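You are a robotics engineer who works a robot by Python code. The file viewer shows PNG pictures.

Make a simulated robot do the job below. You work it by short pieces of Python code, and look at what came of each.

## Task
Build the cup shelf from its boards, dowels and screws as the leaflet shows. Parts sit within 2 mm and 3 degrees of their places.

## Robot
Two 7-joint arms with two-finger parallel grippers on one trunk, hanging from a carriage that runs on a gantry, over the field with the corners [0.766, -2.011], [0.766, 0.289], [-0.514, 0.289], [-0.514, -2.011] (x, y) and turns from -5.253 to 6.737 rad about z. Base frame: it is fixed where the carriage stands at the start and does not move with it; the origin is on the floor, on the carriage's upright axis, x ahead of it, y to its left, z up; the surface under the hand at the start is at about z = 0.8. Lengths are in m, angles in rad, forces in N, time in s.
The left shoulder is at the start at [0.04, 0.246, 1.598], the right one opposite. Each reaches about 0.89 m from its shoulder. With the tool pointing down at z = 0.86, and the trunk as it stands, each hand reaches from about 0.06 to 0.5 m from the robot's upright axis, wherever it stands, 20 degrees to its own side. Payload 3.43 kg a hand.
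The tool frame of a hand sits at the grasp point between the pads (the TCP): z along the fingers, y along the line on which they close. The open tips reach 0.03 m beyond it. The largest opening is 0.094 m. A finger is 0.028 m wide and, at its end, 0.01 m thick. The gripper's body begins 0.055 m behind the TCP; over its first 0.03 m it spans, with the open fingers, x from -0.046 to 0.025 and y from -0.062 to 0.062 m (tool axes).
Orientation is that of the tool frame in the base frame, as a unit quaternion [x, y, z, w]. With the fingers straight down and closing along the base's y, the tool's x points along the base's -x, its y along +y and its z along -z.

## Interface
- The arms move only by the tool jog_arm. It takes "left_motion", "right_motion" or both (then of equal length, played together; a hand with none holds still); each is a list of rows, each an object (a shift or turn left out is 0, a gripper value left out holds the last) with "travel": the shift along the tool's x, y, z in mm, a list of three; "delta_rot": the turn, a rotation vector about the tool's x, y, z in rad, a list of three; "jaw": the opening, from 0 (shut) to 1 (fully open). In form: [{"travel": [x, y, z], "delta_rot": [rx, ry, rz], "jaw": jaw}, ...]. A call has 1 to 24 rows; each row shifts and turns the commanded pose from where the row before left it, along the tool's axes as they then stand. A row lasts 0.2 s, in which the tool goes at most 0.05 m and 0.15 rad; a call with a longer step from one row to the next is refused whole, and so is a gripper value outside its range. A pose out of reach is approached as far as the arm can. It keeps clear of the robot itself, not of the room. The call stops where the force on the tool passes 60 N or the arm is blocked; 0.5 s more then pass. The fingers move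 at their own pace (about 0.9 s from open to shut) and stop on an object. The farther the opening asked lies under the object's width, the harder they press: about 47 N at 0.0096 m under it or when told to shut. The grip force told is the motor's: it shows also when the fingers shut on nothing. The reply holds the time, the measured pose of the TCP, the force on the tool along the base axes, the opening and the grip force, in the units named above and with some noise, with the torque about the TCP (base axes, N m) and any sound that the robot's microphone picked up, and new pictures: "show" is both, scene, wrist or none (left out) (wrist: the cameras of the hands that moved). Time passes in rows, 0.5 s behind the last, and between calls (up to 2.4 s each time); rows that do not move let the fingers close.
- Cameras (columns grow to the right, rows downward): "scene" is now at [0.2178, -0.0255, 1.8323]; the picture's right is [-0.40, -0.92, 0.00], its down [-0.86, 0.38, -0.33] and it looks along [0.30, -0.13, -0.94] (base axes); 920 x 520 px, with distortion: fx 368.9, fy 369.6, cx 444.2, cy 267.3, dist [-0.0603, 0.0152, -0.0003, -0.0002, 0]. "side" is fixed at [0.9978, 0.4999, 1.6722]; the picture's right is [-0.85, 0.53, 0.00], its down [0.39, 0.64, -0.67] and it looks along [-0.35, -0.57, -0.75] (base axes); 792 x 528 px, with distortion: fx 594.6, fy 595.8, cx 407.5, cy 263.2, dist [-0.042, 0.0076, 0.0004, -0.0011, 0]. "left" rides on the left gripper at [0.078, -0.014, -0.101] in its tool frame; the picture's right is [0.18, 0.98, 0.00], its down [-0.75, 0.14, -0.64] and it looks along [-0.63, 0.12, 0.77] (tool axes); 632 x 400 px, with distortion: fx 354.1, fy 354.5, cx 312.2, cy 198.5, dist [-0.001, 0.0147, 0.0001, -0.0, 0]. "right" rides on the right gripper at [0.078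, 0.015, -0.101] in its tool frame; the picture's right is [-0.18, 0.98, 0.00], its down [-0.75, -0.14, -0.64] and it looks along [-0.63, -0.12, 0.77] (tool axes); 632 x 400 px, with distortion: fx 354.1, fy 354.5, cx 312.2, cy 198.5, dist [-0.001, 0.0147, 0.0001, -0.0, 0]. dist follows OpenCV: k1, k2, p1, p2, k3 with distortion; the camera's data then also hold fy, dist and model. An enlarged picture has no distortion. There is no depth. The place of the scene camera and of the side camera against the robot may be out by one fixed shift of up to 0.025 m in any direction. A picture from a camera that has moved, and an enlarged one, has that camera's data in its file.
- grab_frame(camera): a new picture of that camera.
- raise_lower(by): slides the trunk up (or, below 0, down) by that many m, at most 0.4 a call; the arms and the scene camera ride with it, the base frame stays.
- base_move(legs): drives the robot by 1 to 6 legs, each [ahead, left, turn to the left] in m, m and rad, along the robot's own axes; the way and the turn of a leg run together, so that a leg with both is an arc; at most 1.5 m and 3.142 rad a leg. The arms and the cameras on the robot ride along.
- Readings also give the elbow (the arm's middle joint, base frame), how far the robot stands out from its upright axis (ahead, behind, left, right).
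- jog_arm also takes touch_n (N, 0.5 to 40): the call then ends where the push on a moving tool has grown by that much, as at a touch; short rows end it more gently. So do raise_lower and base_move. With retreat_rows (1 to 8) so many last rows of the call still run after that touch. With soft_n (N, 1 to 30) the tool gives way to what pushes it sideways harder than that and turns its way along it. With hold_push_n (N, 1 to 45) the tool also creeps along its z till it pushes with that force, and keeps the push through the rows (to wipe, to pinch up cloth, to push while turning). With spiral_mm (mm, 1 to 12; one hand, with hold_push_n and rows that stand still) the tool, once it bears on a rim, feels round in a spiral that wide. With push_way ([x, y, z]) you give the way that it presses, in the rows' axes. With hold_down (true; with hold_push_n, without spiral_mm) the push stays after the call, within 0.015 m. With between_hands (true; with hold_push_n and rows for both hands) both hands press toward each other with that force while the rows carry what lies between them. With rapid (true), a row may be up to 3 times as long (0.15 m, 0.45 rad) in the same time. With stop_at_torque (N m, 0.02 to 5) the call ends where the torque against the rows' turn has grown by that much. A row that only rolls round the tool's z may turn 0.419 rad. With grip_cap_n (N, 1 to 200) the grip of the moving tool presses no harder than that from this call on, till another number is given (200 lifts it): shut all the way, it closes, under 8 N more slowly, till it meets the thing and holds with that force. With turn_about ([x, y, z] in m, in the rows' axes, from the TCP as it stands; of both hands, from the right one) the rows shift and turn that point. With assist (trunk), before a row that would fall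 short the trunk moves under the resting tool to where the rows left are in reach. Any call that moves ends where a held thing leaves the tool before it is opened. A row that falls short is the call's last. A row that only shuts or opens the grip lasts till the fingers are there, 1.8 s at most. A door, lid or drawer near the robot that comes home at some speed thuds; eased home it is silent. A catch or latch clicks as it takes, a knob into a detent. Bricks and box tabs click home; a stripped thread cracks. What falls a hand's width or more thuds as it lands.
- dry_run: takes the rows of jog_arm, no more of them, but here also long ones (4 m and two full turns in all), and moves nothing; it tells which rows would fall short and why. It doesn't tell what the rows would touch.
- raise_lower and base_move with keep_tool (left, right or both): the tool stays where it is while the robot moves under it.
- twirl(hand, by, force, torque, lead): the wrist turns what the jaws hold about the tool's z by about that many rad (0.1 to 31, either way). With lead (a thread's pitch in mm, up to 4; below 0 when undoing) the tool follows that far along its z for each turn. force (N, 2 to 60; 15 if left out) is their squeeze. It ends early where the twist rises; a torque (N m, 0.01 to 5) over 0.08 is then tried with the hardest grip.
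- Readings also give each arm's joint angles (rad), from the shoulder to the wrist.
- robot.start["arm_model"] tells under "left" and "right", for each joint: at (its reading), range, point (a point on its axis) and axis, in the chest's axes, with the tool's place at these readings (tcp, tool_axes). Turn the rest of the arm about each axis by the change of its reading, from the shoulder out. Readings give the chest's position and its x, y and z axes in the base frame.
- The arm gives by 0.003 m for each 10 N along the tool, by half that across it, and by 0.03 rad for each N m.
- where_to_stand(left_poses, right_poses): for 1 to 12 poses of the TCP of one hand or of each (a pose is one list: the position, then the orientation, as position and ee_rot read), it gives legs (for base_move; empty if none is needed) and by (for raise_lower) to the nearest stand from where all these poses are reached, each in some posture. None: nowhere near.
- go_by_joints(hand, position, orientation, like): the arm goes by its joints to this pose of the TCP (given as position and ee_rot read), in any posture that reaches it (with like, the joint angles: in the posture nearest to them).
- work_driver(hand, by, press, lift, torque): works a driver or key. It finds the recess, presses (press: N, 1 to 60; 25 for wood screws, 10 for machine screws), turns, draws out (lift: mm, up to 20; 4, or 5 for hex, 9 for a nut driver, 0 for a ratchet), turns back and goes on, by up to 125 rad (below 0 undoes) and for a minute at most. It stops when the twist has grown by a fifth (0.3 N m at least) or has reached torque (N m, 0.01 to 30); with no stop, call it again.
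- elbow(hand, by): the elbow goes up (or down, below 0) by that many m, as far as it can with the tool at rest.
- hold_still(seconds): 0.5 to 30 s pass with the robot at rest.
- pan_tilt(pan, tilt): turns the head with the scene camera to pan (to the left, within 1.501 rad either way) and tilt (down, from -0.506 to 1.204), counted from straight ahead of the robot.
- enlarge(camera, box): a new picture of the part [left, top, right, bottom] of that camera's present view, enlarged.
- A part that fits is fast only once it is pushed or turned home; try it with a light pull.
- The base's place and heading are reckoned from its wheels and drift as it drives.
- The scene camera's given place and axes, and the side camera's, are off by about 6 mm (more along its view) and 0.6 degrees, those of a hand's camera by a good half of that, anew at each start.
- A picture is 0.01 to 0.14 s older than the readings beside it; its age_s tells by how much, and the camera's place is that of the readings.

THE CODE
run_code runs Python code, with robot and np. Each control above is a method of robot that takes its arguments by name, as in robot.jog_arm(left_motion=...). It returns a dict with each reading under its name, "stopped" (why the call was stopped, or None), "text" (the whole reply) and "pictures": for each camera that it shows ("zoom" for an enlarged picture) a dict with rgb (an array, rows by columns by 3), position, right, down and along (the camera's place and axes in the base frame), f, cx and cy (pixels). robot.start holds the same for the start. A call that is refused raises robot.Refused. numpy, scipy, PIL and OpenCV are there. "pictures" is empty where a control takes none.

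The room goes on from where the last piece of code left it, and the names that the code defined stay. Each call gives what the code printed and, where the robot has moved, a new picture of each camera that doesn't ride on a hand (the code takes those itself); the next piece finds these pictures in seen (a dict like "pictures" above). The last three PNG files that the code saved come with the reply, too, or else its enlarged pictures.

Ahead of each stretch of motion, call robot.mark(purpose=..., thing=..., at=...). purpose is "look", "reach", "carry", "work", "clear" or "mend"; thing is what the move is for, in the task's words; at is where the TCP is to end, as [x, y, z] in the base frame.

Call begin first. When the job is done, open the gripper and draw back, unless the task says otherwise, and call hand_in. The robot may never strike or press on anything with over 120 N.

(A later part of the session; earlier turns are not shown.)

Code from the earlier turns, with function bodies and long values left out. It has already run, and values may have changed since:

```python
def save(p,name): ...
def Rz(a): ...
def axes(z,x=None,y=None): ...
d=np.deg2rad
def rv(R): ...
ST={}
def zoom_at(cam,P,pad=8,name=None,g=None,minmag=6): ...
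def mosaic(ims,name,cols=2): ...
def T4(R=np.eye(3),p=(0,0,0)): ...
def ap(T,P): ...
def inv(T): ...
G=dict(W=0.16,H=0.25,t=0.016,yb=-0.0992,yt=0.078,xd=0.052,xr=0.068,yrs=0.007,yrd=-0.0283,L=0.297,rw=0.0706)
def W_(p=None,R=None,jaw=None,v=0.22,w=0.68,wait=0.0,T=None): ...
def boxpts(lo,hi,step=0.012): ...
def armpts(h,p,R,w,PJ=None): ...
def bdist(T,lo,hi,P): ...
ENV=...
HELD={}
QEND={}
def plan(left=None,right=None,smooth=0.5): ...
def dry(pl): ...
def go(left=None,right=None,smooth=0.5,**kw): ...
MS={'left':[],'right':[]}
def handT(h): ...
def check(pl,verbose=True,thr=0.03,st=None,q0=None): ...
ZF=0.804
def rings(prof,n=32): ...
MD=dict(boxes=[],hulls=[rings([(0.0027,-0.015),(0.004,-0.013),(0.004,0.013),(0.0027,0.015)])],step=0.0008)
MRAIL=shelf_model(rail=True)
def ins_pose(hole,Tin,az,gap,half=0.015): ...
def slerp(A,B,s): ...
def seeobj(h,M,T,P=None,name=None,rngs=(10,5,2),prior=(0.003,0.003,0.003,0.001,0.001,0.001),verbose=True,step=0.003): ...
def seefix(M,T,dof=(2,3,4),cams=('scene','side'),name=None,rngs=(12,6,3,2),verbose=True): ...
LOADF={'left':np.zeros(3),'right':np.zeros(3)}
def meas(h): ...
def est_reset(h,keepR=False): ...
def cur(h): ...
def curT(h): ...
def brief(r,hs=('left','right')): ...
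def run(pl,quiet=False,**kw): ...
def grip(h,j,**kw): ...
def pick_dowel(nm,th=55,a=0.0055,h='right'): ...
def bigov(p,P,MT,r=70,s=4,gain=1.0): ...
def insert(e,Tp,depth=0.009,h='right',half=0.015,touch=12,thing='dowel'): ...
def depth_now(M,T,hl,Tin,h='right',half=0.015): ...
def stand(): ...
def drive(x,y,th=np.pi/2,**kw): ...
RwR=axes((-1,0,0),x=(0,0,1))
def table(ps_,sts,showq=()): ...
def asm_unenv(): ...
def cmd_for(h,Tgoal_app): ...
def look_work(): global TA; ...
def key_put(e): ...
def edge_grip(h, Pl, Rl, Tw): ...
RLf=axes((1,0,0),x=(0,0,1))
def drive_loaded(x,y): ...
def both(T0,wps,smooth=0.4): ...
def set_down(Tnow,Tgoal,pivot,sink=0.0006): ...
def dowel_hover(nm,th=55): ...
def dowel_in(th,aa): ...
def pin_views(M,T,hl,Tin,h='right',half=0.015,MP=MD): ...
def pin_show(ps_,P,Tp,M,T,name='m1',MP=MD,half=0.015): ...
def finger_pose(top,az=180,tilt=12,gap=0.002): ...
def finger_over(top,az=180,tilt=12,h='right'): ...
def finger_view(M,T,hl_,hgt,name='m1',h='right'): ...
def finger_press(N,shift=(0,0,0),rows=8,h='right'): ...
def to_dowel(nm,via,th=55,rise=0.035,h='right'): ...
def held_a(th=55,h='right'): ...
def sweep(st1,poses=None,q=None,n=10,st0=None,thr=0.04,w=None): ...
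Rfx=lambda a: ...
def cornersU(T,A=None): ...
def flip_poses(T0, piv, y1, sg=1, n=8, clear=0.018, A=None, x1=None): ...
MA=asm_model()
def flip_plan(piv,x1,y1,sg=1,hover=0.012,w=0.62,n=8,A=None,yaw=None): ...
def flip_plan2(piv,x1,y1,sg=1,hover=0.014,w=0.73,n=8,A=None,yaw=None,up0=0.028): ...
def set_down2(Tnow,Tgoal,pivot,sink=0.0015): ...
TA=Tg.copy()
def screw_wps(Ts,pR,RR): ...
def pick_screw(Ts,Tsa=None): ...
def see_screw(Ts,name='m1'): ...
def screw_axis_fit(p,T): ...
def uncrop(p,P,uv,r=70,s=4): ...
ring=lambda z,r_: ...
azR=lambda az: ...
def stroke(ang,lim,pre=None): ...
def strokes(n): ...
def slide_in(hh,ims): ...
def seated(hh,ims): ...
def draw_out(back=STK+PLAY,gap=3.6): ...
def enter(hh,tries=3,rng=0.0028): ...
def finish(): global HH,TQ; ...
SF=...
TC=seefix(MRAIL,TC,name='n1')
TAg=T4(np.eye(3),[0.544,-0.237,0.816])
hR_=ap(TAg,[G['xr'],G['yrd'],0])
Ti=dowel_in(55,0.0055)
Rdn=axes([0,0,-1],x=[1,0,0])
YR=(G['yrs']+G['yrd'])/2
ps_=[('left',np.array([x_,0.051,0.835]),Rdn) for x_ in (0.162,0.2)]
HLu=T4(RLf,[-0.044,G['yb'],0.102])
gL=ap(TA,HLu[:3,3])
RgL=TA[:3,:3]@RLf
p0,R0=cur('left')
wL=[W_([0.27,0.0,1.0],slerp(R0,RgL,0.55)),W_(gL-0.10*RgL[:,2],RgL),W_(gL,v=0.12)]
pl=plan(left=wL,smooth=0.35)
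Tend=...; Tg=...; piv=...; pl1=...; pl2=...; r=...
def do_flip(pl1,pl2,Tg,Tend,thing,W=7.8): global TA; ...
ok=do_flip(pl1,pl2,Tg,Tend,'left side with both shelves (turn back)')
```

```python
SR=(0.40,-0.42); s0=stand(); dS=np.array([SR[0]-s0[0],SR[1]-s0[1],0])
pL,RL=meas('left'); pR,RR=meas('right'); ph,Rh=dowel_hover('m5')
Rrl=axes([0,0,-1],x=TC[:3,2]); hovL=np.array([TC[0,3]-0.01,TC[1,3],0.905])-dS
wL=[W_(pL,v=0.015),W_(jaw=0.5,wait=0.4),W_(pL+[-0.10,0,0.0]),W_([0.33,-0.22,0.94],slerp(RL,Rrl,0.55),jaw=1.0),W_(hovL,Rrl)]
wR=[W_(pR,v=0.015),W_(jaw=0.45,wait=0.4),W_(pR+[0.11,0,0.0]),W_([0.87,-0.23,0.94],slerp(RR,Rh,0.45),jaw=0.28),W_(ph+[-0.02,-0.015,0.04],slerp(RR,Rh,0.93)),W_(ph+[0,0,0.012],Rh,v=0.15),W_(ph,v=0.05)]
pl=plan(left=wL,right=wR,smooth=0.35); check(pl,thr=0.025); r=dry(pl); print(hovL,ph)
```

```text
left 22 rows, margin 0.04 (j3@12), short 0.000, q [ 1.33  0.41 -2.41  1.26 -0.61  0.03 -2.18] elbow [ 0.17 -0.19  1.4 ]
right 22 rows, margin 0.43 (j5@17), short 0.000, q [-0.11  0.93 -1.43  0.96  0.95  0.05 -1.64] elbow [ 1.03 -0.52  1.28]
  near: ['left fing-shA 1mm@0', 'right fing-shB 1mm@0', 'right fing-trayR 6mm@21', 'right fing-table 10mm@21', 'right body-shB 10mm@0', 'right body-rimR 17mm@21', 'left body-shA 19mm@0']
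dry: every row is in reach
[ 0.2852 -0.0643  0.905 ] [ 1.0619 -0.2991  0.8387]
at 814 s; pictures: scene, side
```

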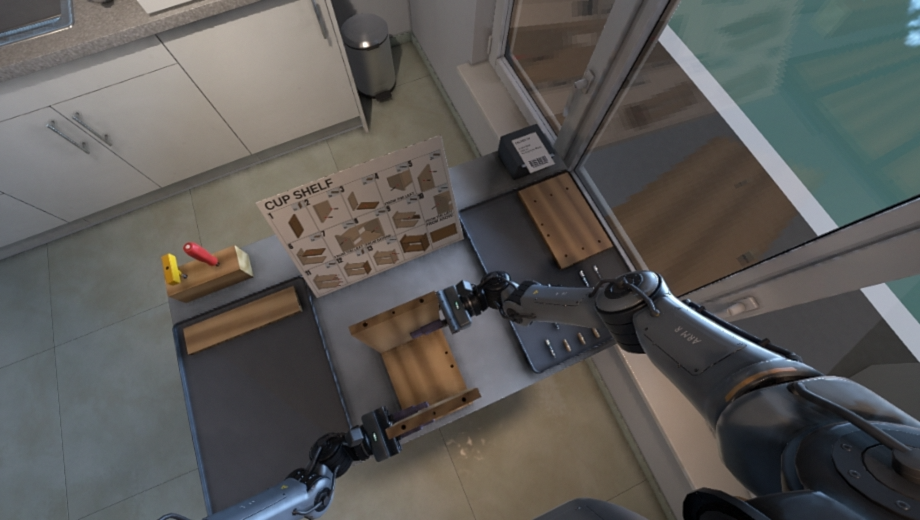

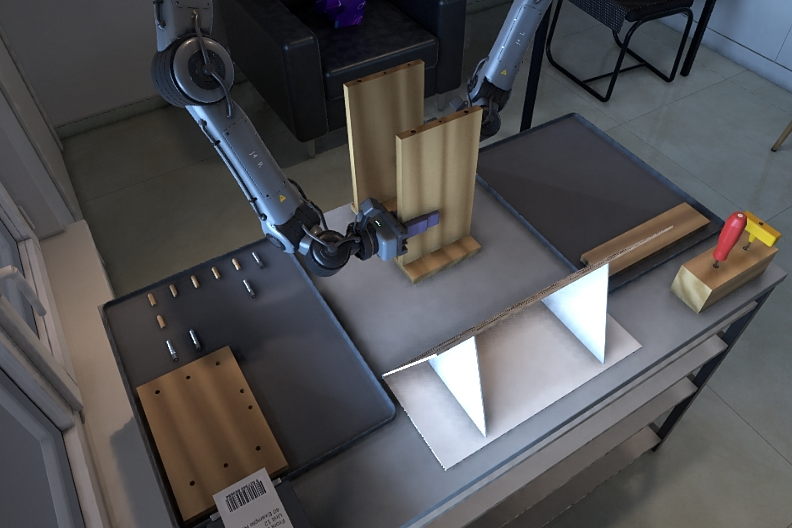

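```python
robot.mark(purpose='reach',thing='dowel',at=[float(v) for v in ph]); r=run(pl)
for h in MS: est_reset(h)
look_work(); print(TA[:3,3],np.rad2deg(rv(TA[:3,:3])))
Tin=pick_dowel('m5') if not r['stopped'] else None
if Tin is not None:
    Tin,im=held_a(); save(im,'n1.png')
```

```text
left p [ 0.2848 -0.0617  0.9057] F [0.3, 0.1, 0.1] T [0.0, -0.01, 0.02] w 0.0940 gf 0 q [ 1.23  0.49 -2.18  1.24 -0.74 -0.06 -2.33] | off mm [-0.4  2.6  0.7] mrad [ 4. -7. -2.]
right p [ 1.0638 -0.2977  0.8451] F [0.4, 0.6, 0.3] T [-0.01, 0.0, 0.01] w 0.0261 gf 0 q [-0.09  0.96 -1.48  1.    0.97  0.02 -1.64] | off mm [1.9 1.4 6.4] mrad [ -1. -16.   4.]
   ['time: 819.0'] chest z 1.5007
[ 0.5429 -0.2356  0.8167] [-0.001  -0.0196  0.2419]
   right 68 pts, median |e| 0.35 px
  pose [ 1.0611 -0.2726  0.808 ] euler zyx deg [  0.14   0.   -90.  ]
aim [ 1.0612 -0.2984  0.8327] from [ 1.0638 -0.2977  0.8451]
right p [ 1.062  -0.2979  0.833 ] F [0.3, -0.7, -0.1] T [-0.02, -0.01, 0.02] w 0.0261 gf 0 q [-0.09  0.91 -1.46  0.92  0.96  0.05 -1.61] | off mm [0.8 0.5 3.3] mrad [-2.  1. -2.]
   ['time: 821.0', "stopped in row 7 (right hand): the force on the tool changed by as much as was asked; the commanded pose now lies on the row's line, as far along as the tool got"] chest z 1.5006
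   right 49 pts, median |e| 0.26 px
  pose [ 1.0613 -0.2705  0.808 ] euler zyx deg [  0.34   0.   -90.  ]
a 4.1 mm, lateral -1.0 mm, corner z 0.8048
right p [ 1.0615 -0.2983  0.8336] F [0.1, -0.2, 0.0] T [-0.01, -0.01, 0.01] w 0.0062 gf 42 q [-0.09  0.91 -1.46  0.92  0.96  0.05 -1.61] | off mm [-0.5 -0.4  0.6] mrad [-1. -0.  1.]
   ['time: 822.3'] chest z 1.5007
held: a 6.1 mm
at 822 s; pictures: scene, side, n1.png
```

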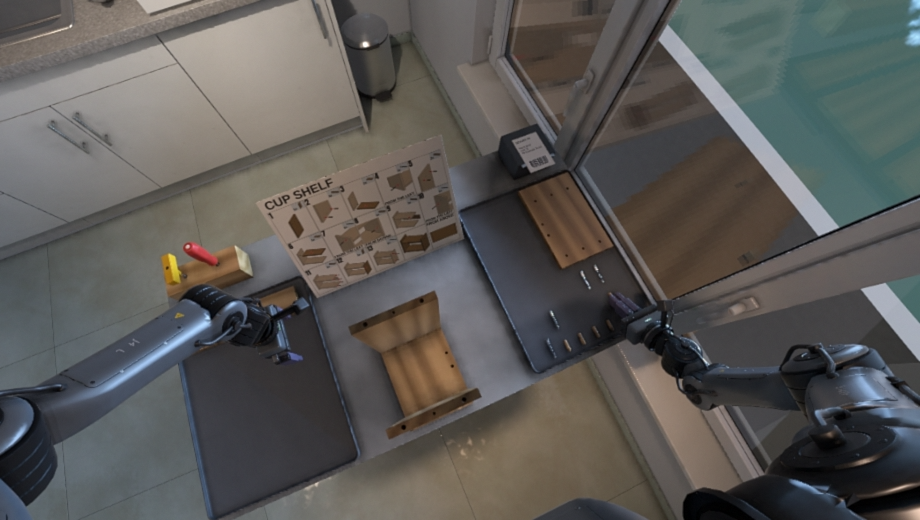

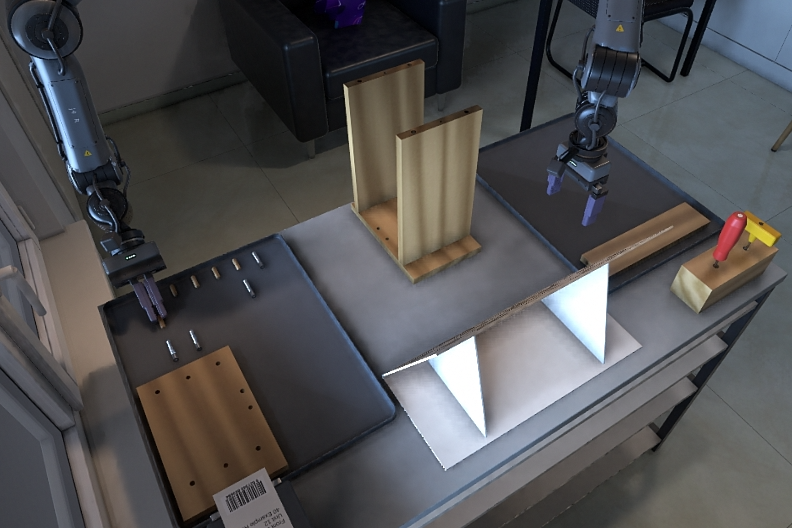

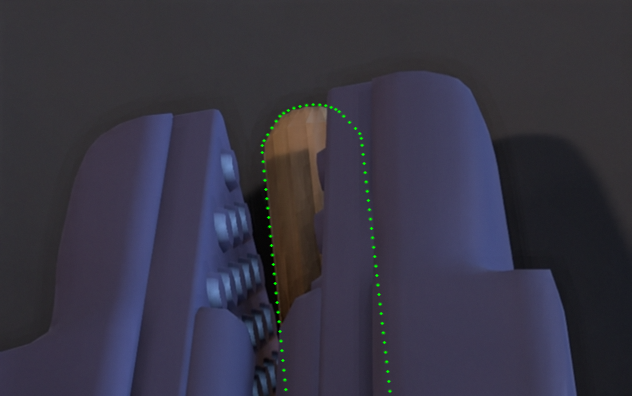

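```python
hl=np.array([G['xr'],G['yrd'],0]); hole=ap(TA,hl)
HELD['right']=ap(Tin,rings([(0.004,-0.015),(0.004,0.015)],8)); pi_,Ri=ins_pose(hole,Tin,d(195),0.004); p0,R0=cur('right')
wps=[W_(p0+[0,0,0.02],v=0.12),W_(p0+[-0.05,0.0,0.06],slerp(R0,Ri,0.15)),W_([0.80,-0.24,0.93],slerp(R0,Ri,0.7)),W_(pi_+[0.05,0.012,0.04],slerp(R0,Ri,0.98)),W_(pi_+[0,0,0.012],Ri,v=0.12),W_(pi_,v=0.04)]
pl=plan(right=wps,smooth=0.3); check(pl,thr=0.03); r=dry(pl)
for az,tl in ((195,12),(200,20),(200,25),(205,25),(195,30)):
    t,R=finger_pose(hole+[0,0,0.019],az,tl); parts=armpts('right',t,R,0.0); print(az,tl,{k:round(1000*min(bdist(*ENV[e_],P).min()-r_ for e_ in ('shA','shB'))) for k,(P,r_) in parts.items()})
```

```text
right 21 rows, margin 0.51 (j5@0), short 0.000, q [ 0.27  0.6  -1.03  1.41 -0.9  -0.22 -0.06] elbow [ 0.95 -0.4   1.22]
  near: ['right held-sideL 4mm@20', 'right held-trayR 8mm@0', 'right fing-trayR 9mm@0', 'right held-table 12mm@0', 'right fing-sideL 12mm@20', 'right fing-table 13mm@0', 'right body-rimR 19mm@0', 'right body-handle 28mm@0', 'right wrist-handle 28mm@0']
dry: every row is in reach
195 12 {'fing': 42, 'body': -1, 'cam': 97, 'flange': 30, 'wrist': 20}
200 20 {'fing': 43, 'body': 13, 'cam': 105, 'flange': 47, 'wrist': 36}
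200 25 {'fing': 44, 'body': 23, 'cam': 111, 'flange': 51, 'wrist': 43}
205 25 {'fing': 44, 'body': 24, 'cam': 103, 'flange': 45, 'wrist': 36}
195 30 {'fing': 44, 'body': 25, 'cam': 124, 'flange': 62, 'wrist': 59}
at 822 s; pictures: scene, side
```

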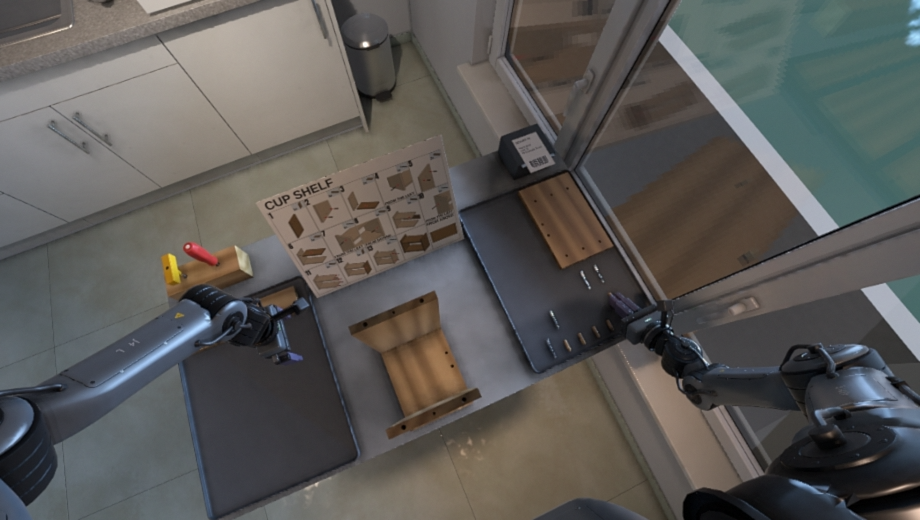

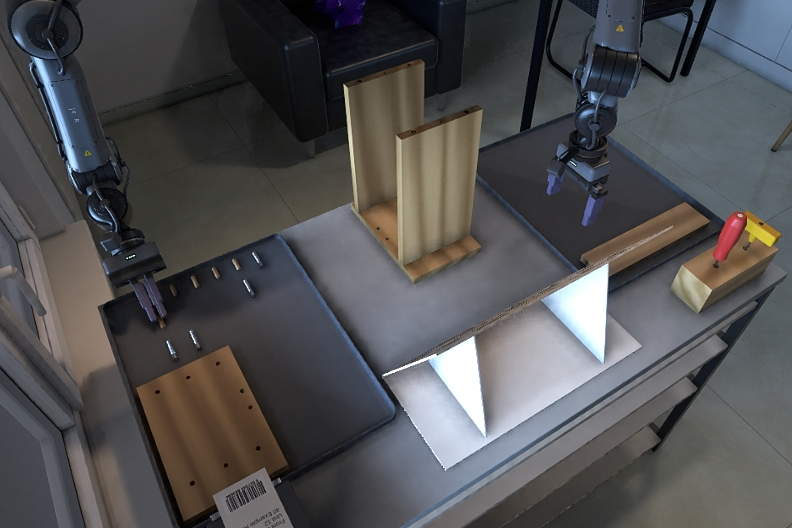

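```python
robot.mark(purpose='carry',thing='dowel',at=[float(v) for v in pi_]); r=run(pl)
Tha,ps_,P=pin_views(MA,TA,hl,Tin); Tp=Tha@Tin; e=ap(TA,hl)-ap(Tp,[0,0,0.015]); print('hole - tip',np.round(1000*e,1),'by pose',np.round(1000*(ap(TA,hl)-ap(handT('right')@Tin,[0,0,0.015])),1))
pin_show(ps_,P,Tp,MA,TA,name='n1')
```

```text
right p [ 0.6351 -0.258   0.8604] F [0.2, -0.8, 0.2] T [0.0, 0.02, 0.05] w 0.0062 gf 42 q [ 0.33  0.63 -1.15  1.43 -0.83 -0.17 -0.02] | off mm [-0.2 -0.3 -0.7] mrad [3. 4. 5.]
   ['time: 826.9'] chest z 1.5007
hole - tip [ 0.1  0.7 -3.8] by pose [ 0.3  0.7 -2. ]
at 827 s; pictures: scene, side, n1.png
```

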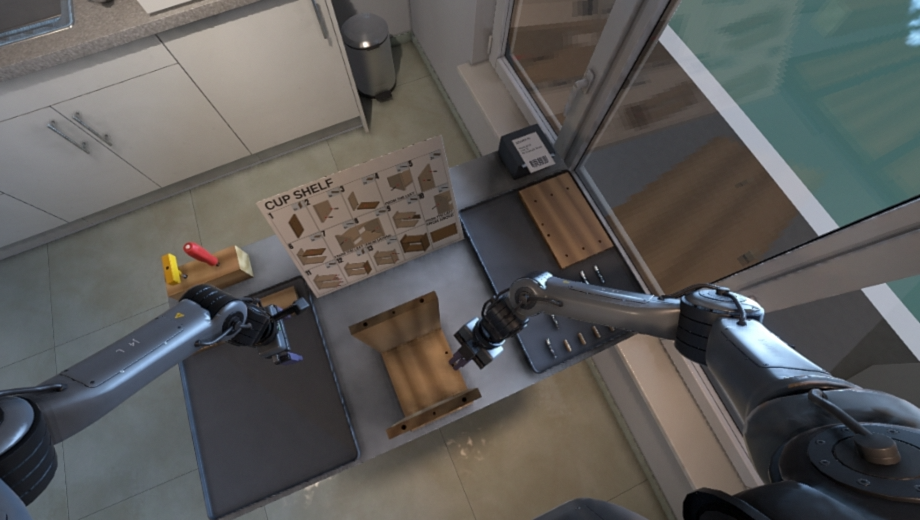

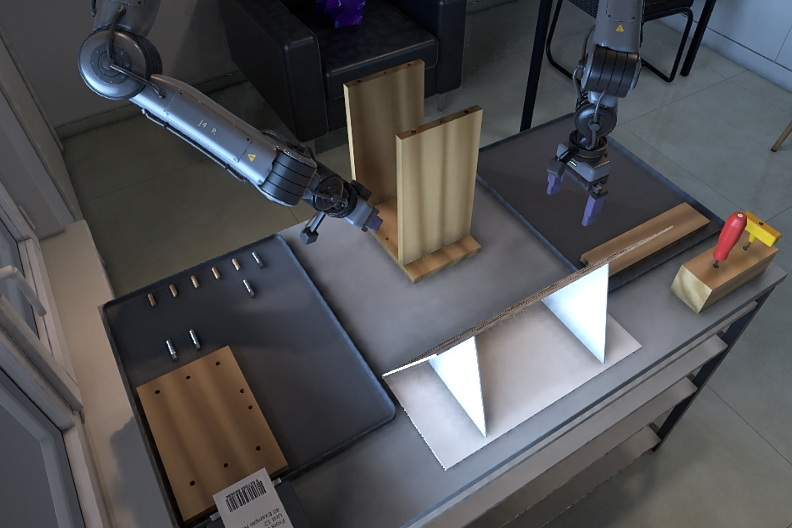

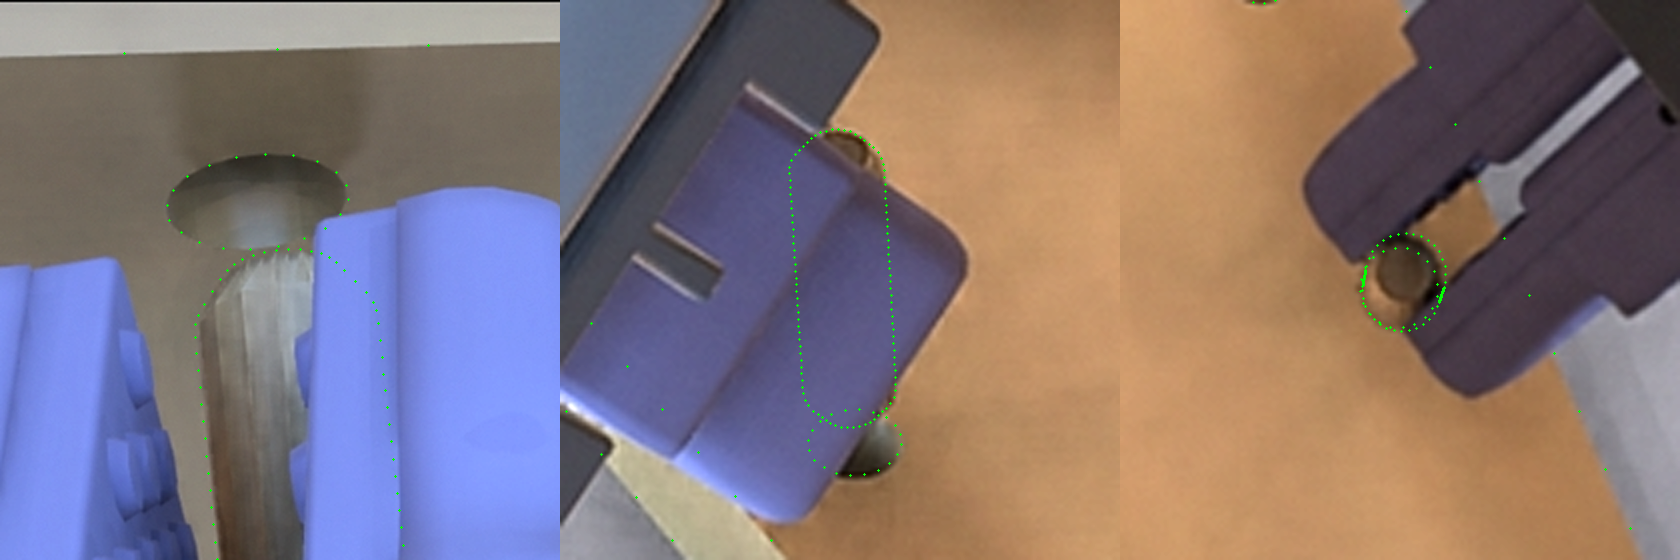

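```python
e[2]=-0.0035
r=insert(e,Tp,depth=0.02,touch=27)
look_work(); e_,fc,pz=depth_now(MA,TA,hl,Tin)
top=ap(TA,hl)+[0,0,0.019]; Td=T4(np.eye(3),top-[0,0,0.015])
mosaic([bigov(pz,[ap(TA,hl)],[(MA,TA)],r=140,s=2,gain=1.3)]+[bigov(zoom_at(c,[top],5),[top-[0,0,0.008]],[(MD,Td)],gain=1.4) for c in ('side','scene')],'n1',3)
```

```text
right p [ 0.636  -0.2568  0.8458] F [1.8, -2.9, 21.5] T [-0.07, 0.29, 0.09] w 0.0062 gf 42 q [ 0.33  0.6  -1.16  1.35 -0.81 -0.12 -0.06] | off mm [0.7 0.5 8.5] mrad [ 2. 19.  6.]
   ['time: 830.5'] chest z 1.5008
hole - tip mm [ 0.18 -0.2  10.25] front corner from hole [18.7  4.7 -2.8]
at 830 s; pictures: scene, side, n1.png
```

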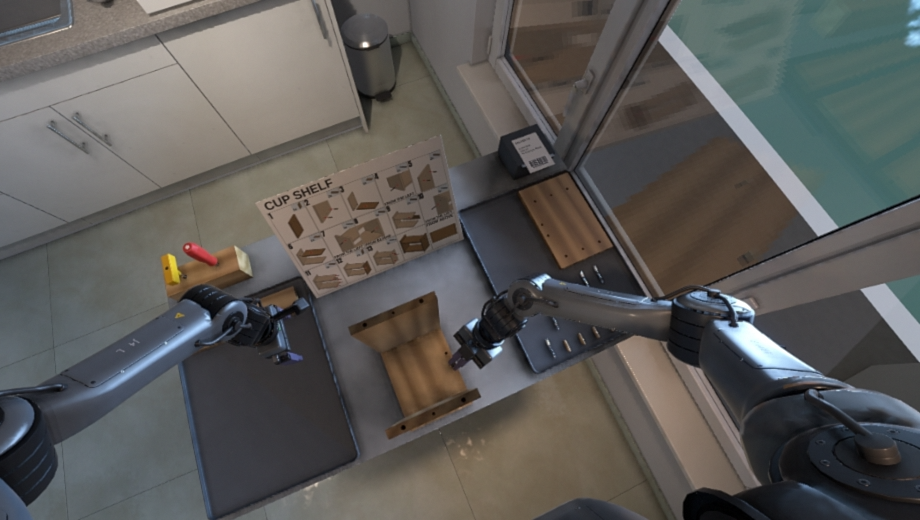

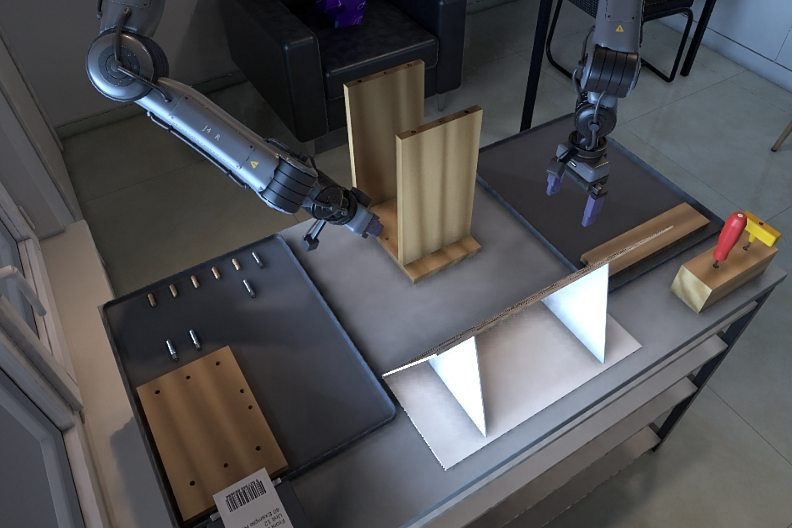

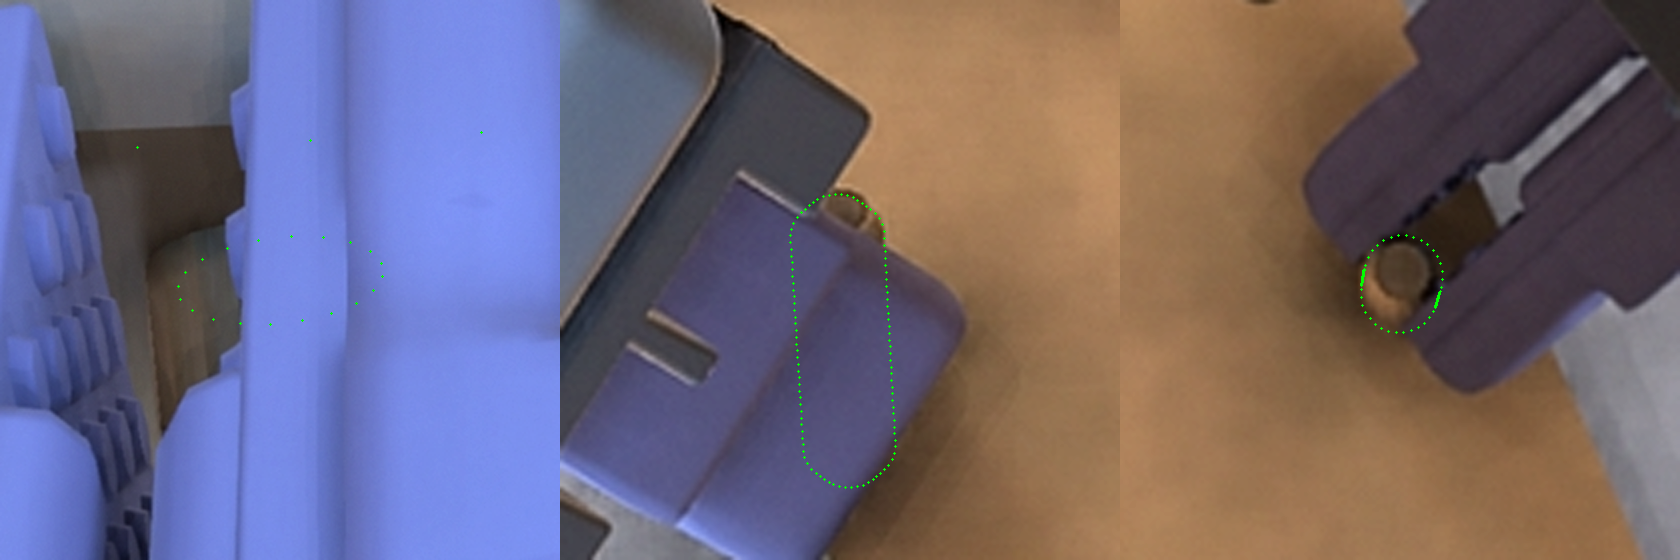

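```python
p0,R0=cur('right'); r=go(right=[W_(p0-[0,0,0.003],v=0.008)],smooth=0.1)
pm,Rm=meas('right'); HELD.pop('right',None); ppk=np.array([0.845,-0.27,0.95])
ENV['dowR']=(T4(np.eye(3),ap(TA,hl)),np.array([-0.004,-0.004,0]),np.array([0.004,0.004,0.019]))
wR=[W_(pm+[-0.0008,0,0.0003],v=0.04),W_(jaw=0.25,wait=0.4),W_(pm-0.045*R0[:,2],v=0.12),W_([0.76,-0.25,0.93],slerp(R0,RwR,0.45),jaw=0.0),W_(ppk,RwR)]
pl=plan(right=wR,smooth=0.3); check(pl,thr=0.025); r=dry(pl)
sweep([SR[0],SR[1],np.pi/2,1.50],poses={'right':(ppk,RwR)},q=dict(QEND))
```

```text
right p [ 0.6361 -0.2574  0.8463] F [3.3, -6.5, 33.0] T [0.01, 0.45, 0.12] w 0.0062 gf 42 q [ 0.33  0.6  -1.16  1.34 -0.81 -0.12 -0.07] | off mm [ 0.8 -0.1 12.1] mrad [ 2. 24.  7.]
   ['time: 831.2'] chest z 1.5019
right 30 rows, margin 0.45 (j7@29), short 0.000, q [ 0.38  0.89 -1.6   0.95  0.24  1.51 -2.55] elbow [ 1.02 -0.41  1.28]
  near: ['right fing-sideL -4mm@0', 'right fing-dowR -0mm@0', 'right fing-table 4mm@0']
dry: every row is in reach
  sweep: ['left fing-stand 39mm@1.0']
at 831 s; pictures: scene, side
```

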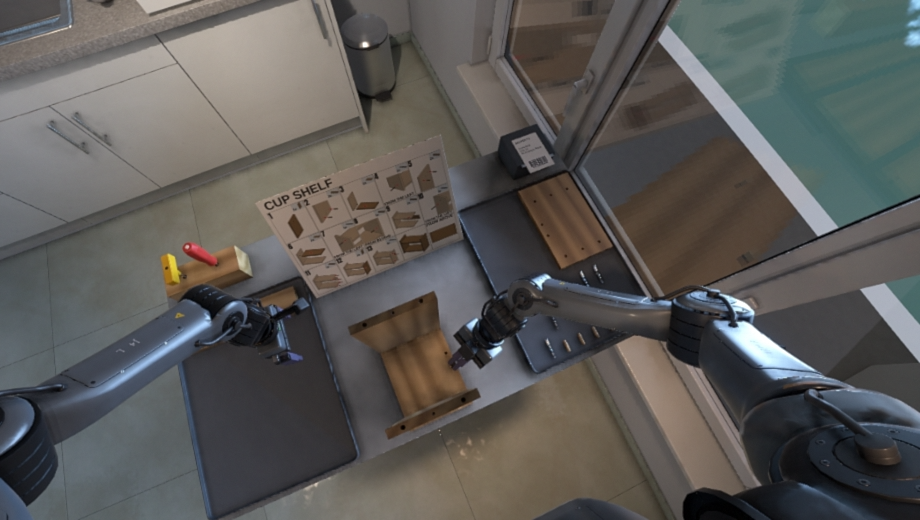

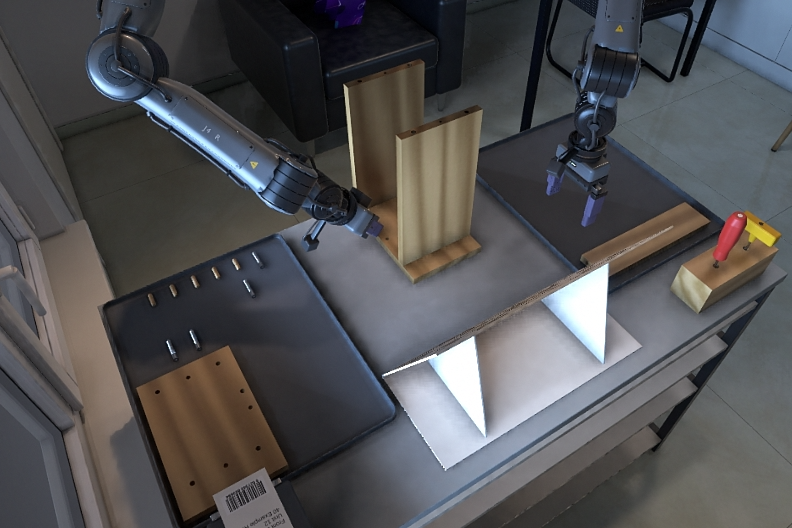

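```python
wR=[W_(pm+[-0.0008,0,0.0003],v=0.04),W_(jaw=0.25,wait=0.4),W_(pm-0.045*R0[:,2],v=0.12),W_([0.76,-0.25,0.93],slerp(R0,RwR,0.45),jaw=0.6,w=0.72),W_(ppk,RwR,w=0.72)]
pl=plan(right=wR,smooth=0.3)
robot.mark(purpose='clear',thing='dowel',at=[float(v) for v in ppk]); r=run(pl,grip_cap_n=200); est_reset('right'); look_work()
top=ap(TA,hl)+[0,0,0.019]; Td=T4(np.eye(3),top-[0,0,0.015])
mosaic([bigov(zoom_at(c,[top],5),[top-[0,0,0.008]],[(MD,Td),(MA,TA)],gain=1.4) for c in ('side','right')],'n1',2)
rep=sweep([SR[0],SR[1],np.pi/2,1.50])
if all(v[0]>0.025 for v in rep.values()):
    robot.mark(purpose='reach',thing='rail',at=[float(TC[0,3]),float(TC[1,3]),0.835]); r=drive(*SR)
    Ta,pics=seeobj('left',MRAIL,TC,name='n2'); print(np.round(1000*(Ta[:3,3]-TC[:3,3]),1))
```

```text
right p [ 0.8434 -0.2706  0.9498] F [-0.2, -0.4, 0.5] T [0.01, -0.01, 0.02] w 0.0562 gf 0 q [ 0.36  0.89 -1.6   0.95  0.35  1.51 -2.47] | off mm [-1.6 -0.6 -0.2] mrad [ 1.  2. -3.]
   ['time: 837.8'] chest z 1.5013
  sweep: ['left fing-stand 39mm@1.0']
left p [0.1485 0.0525 0.9052] F [-0.2, -0.5, 0.1] T [0.02, -0.01, 0.03] w 0.0940 gf 0 q [ 1.23  0.49 -2.18  1.24 -0.74 -0.06 -2.33] | off mm [0. 0. 0.] mrad [0. 0. 0.]
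right p [ 0.7088 -0.1527  0.9504] F [0.0, 0.1, 0.2] T [-0.04, 0.02, 0.03] w 0.0562 gf 0 q [ 0.36  0.89 -1.6   0.95  0.35  1.51 -2.46] | off mm [0. 0. 0.] mrad [0. 0. 0.]
   ['time: 839.5'] chest z 1.5019
   stand [ 0.4038 -0.4182  1.5742  1.5019]
   left 89 pts, median |e| 0.03 px
   left 59 pts, median |e| 0.04 px
  pose [0.162  0.0526 0.8106] euler zyx deg [89.4  -0.   90.22]
[ 0.   1.9 -1.4]
at 840 s; pictures: scene, side, n1.png, n2.png
```

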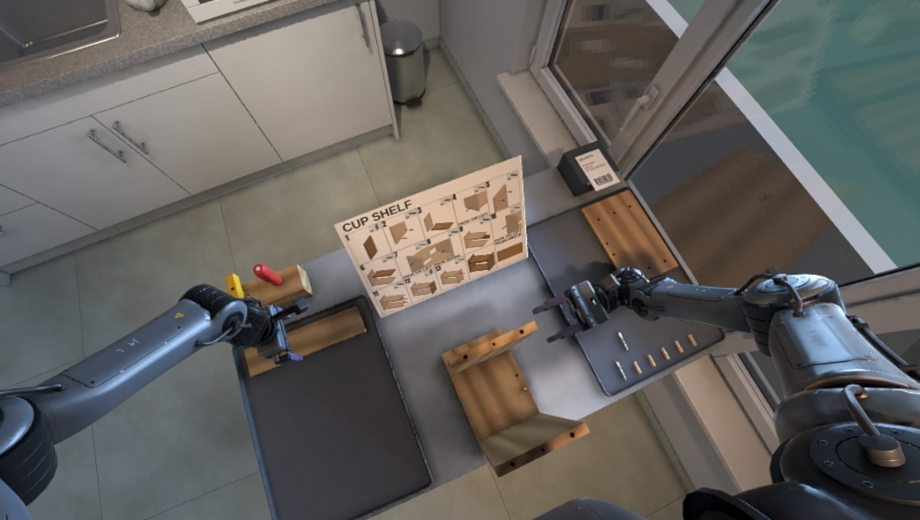

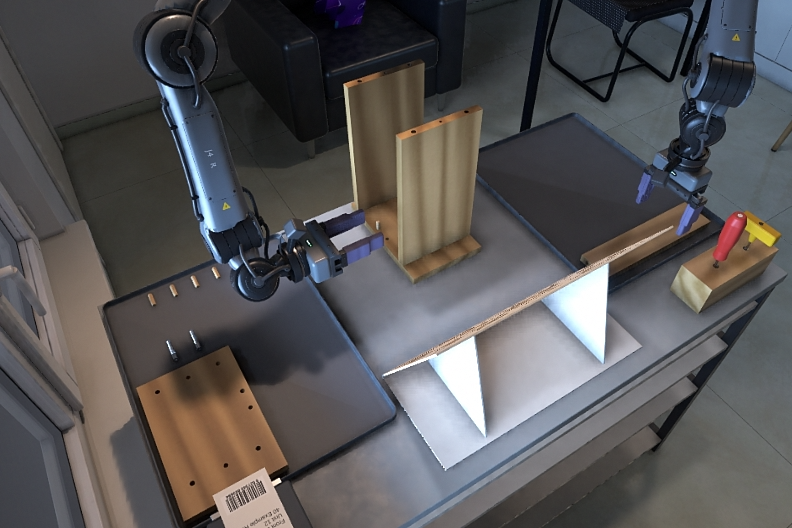

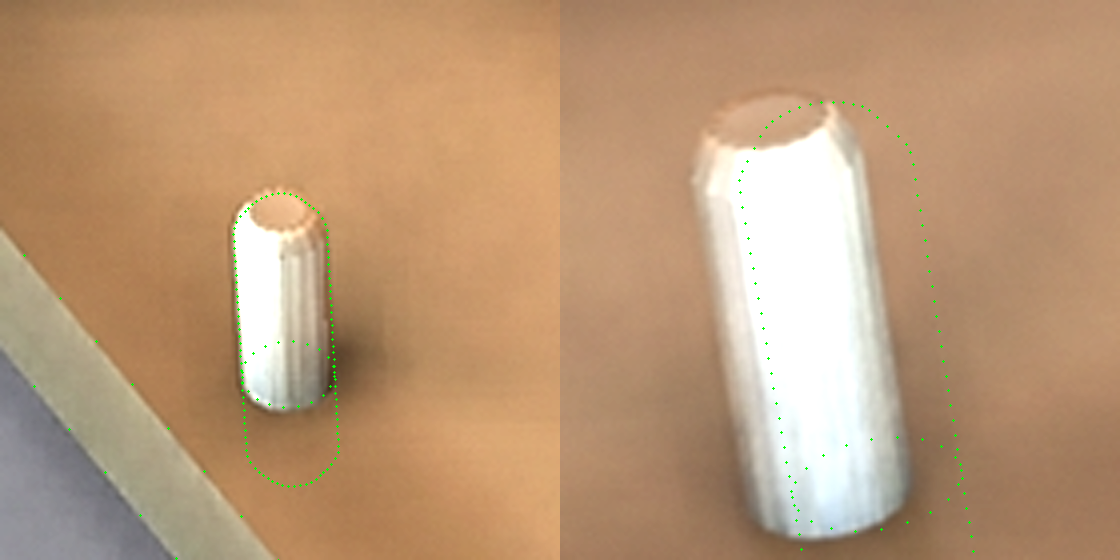

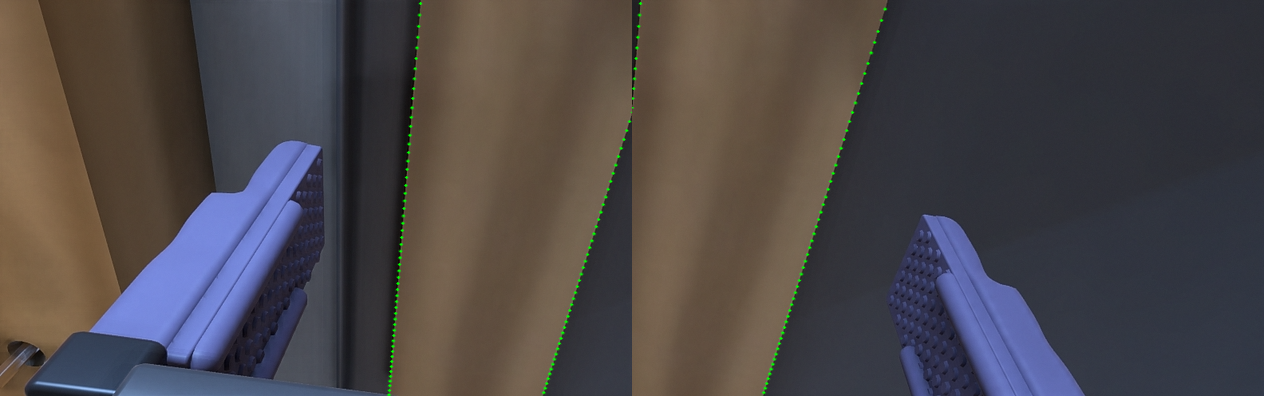

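```python
ENV['rimL4']=(np.eye(4),np.array([-0.02,0.104,0.8]),np.array([0.34,0.112,0.816]))
Ta=T4(TC[:3,:3],[TC[0,3],0.5*(TC[1,3]+Ta[1,3]),0.812]); gR_=np.array([Ta[0,3],Ta[1,3]-0.001,ZF+0.0315]); pc,Rc_=cmd_for('left',T4(Rrl,gR_)); pc[2]=0.5*(pc[2]+gR_[2])+0.0003
pl=plan(left=[W_(pc+[0,0,0.035],Rc_,jaw=0.86,v=0.12),W_(pc+[0,0,0.008],v=0.08),W_(pc,v=0.03)],smooth=0.25); check(pl,thr=0.012); r=dry(pl)
if 'every row' in r['text']:
    r=run(pl)
    if not r['stopped'] and np.linalg.norm(ST['left_wrist_force'])<3:
        grip('left',0,grip_cap_n=200); TC=seefix(MRAIL,TC,name='n1'); INH=inv(curT('left'))@TC; print(np.round(INH,4))
```

```text
left 6 rows, margin 0.39 (j3@0), short 0.000, q [ 1.05  0.34 -2.16  0.92 -0.68  0.   -2.42] elbow [ 0.07 -0.1   1.32]
  near: ['left fing-trayL 2mm@5', 'left fing-rimL4 4mm@3', 'left fing-rail 4mm@3', 'left fing-table 6mm@5']
dry: every row is in reach
left p [0.1641 0.0489 0.8347] F [-0.4, -0.4, -0.9] T [0.0, -0.05, 0.02] w 0.0813 gf 0 q [ 1.06  0.33 -2.2   0.94 -0.67  0.01 -2.37] | off mm [ 1.8 -1.  -1. ] mrad [-4.  3.  3.]
   ['time: 841.2'] chest z 1.5019
left p [0.1643 0.0493 0.8349] F [-0.3, 0.2, -0.3] T [-0.05, -0.02, -0.02] w 0.0698 gf 47 q [ 1.07  0.33 -2.2   0.94 -0.67  0.01 -2.37] | off mm [ 1.1 -0.1 -0.3] mrad [-1.  2.  2.]
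   ['time: 842.2'] chest z 1.5019
   scene 52 pts, median |e| 0.50 px
   side 71 pts, median |e| 0.39 px
  pose [0.1618 0.0495 0.812 ] euler zyx deg [89.59  0.   90.  ]
[[-0.002  -0.0016  1.     -0.0017]
 [-1.      0.0025 -0.002  -0.0002]
 [-0.0025 -1.     -0.0016  0.023 ]
 [ 0.      0.      0.      1.    ]]
at 842 s; pictures: scene, side, n1.png
```

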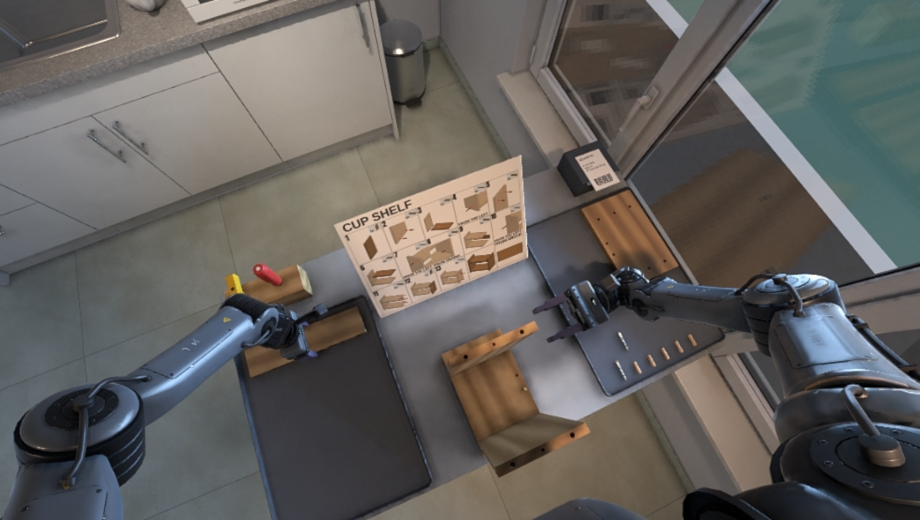

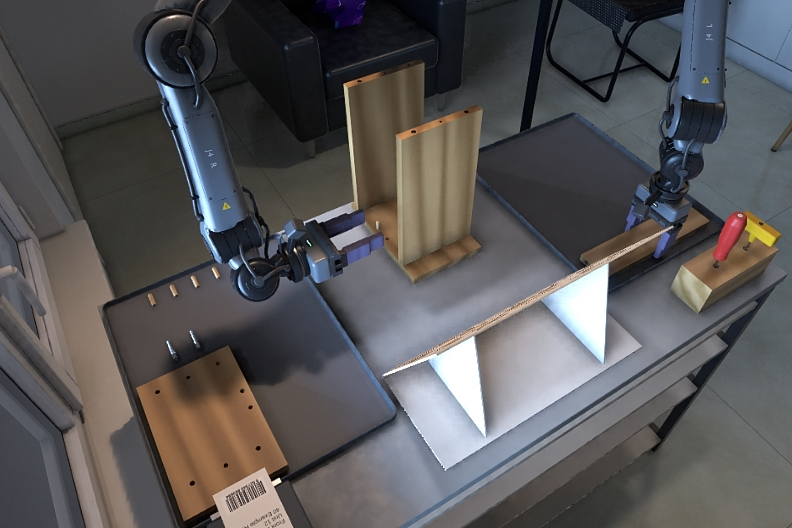

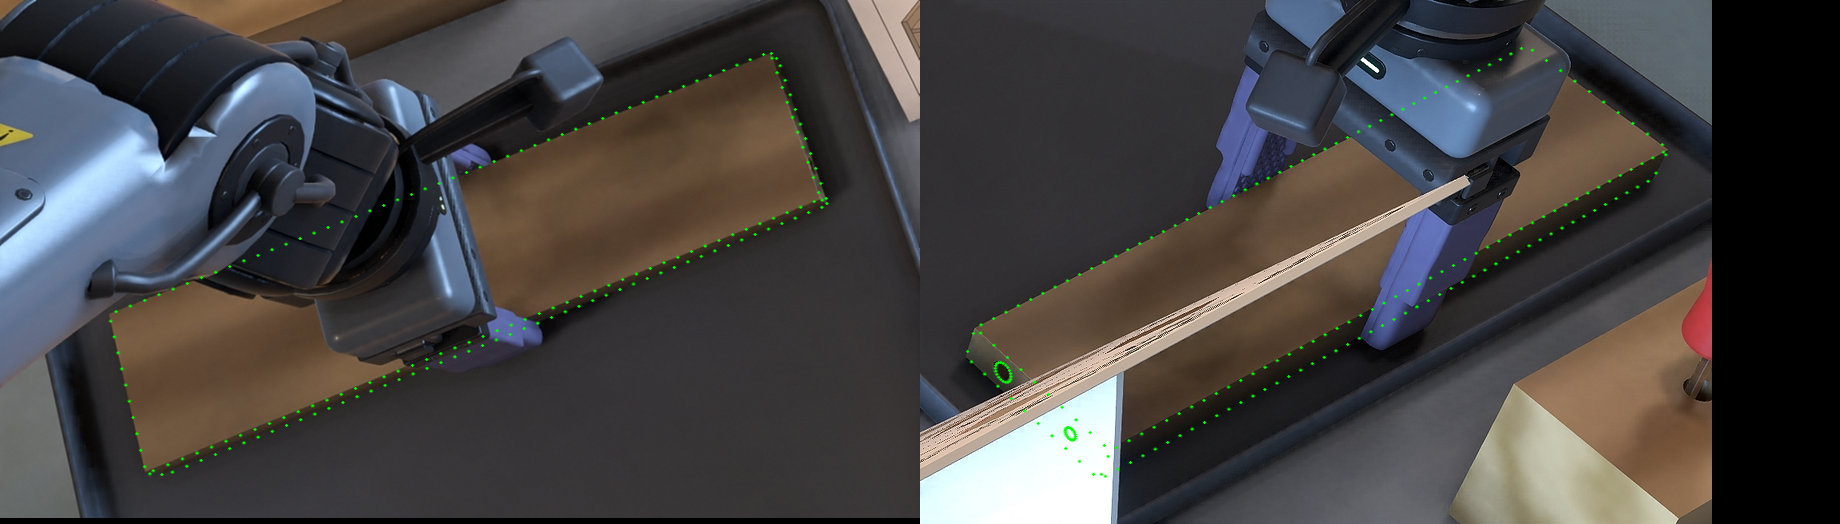

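```python
XRAIL=T4(np.array([[0,-1,0],[1,0,0],[0,0,1.]]),[G['xr'],YR,G['L']/2]); Th_goal=TA@XRAIL@inv(INH); print(np.round(Th_goal,3))
ENV.pop('rail',None); HELD['left']=ap(INH,boxpts(*MRAIL['boxes'][0])); LOADF['left']=np.array([0,0,-2.4])
s0=stand(); dS=np.array([SF[0]-s0[0],SF[1]-s0[1],0]); pU=Th_goal[:3,3]+[-0.21,0,0.04]-dS; RU=Rz(s0[2]-np.pi/2)@Th_goal[:3,:3]; p0,R0=cur('left')
wL=[W_(p0+[0,0,0.03],v=0.12),W_(p0+[0.01,-0.06,0.10],slerp(R0,RU,0.22)),W_([0.22,-0.09,0.995],slerp(R0,RU,0.65)),W_(pU,RU)]
pl=plan(left=wL,smooth=0.4); check(pl,thr=0.03); r=dry(pl); print(pU)
sweep([SF[0],SF[1],np.pi/2,1.50],poses={'left':(pU,RU)},q=dict(QEND))
```

```text
[[ 0.001  0.002  1.     0.588]
 [-0.002 -1.     0.002 -0.246]
 [ 1.    -0.002 -0.001  0.967]
 [ 0.     0.     0.     1.   ]]
left 15 rows, margin 0.37 (j3@0), short 0.000, q [ 0.58  0.92 -1.79  1.46  0.26  1.02 -2.51] elbow [-0.09 -0.26  1.31]
  near: ['left held-trayL 6mm@0', 'left fing-trayL 7mm@0', 'left fing-rimL4 10mm@0', 'left held-table 10mm@0', 'left fing-table 11mm@0', 'left held-rimL4 18mm@0', 'left held-rimL2 22mm@0', 'left held-rimL1 26mm@0']
dry: every row is in reach
[ 0.2514 -0.129   1.007 ]
  sweep: ['left held-rimL2 40mm@0.6']
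at 842 s; pictures: scene, side
```

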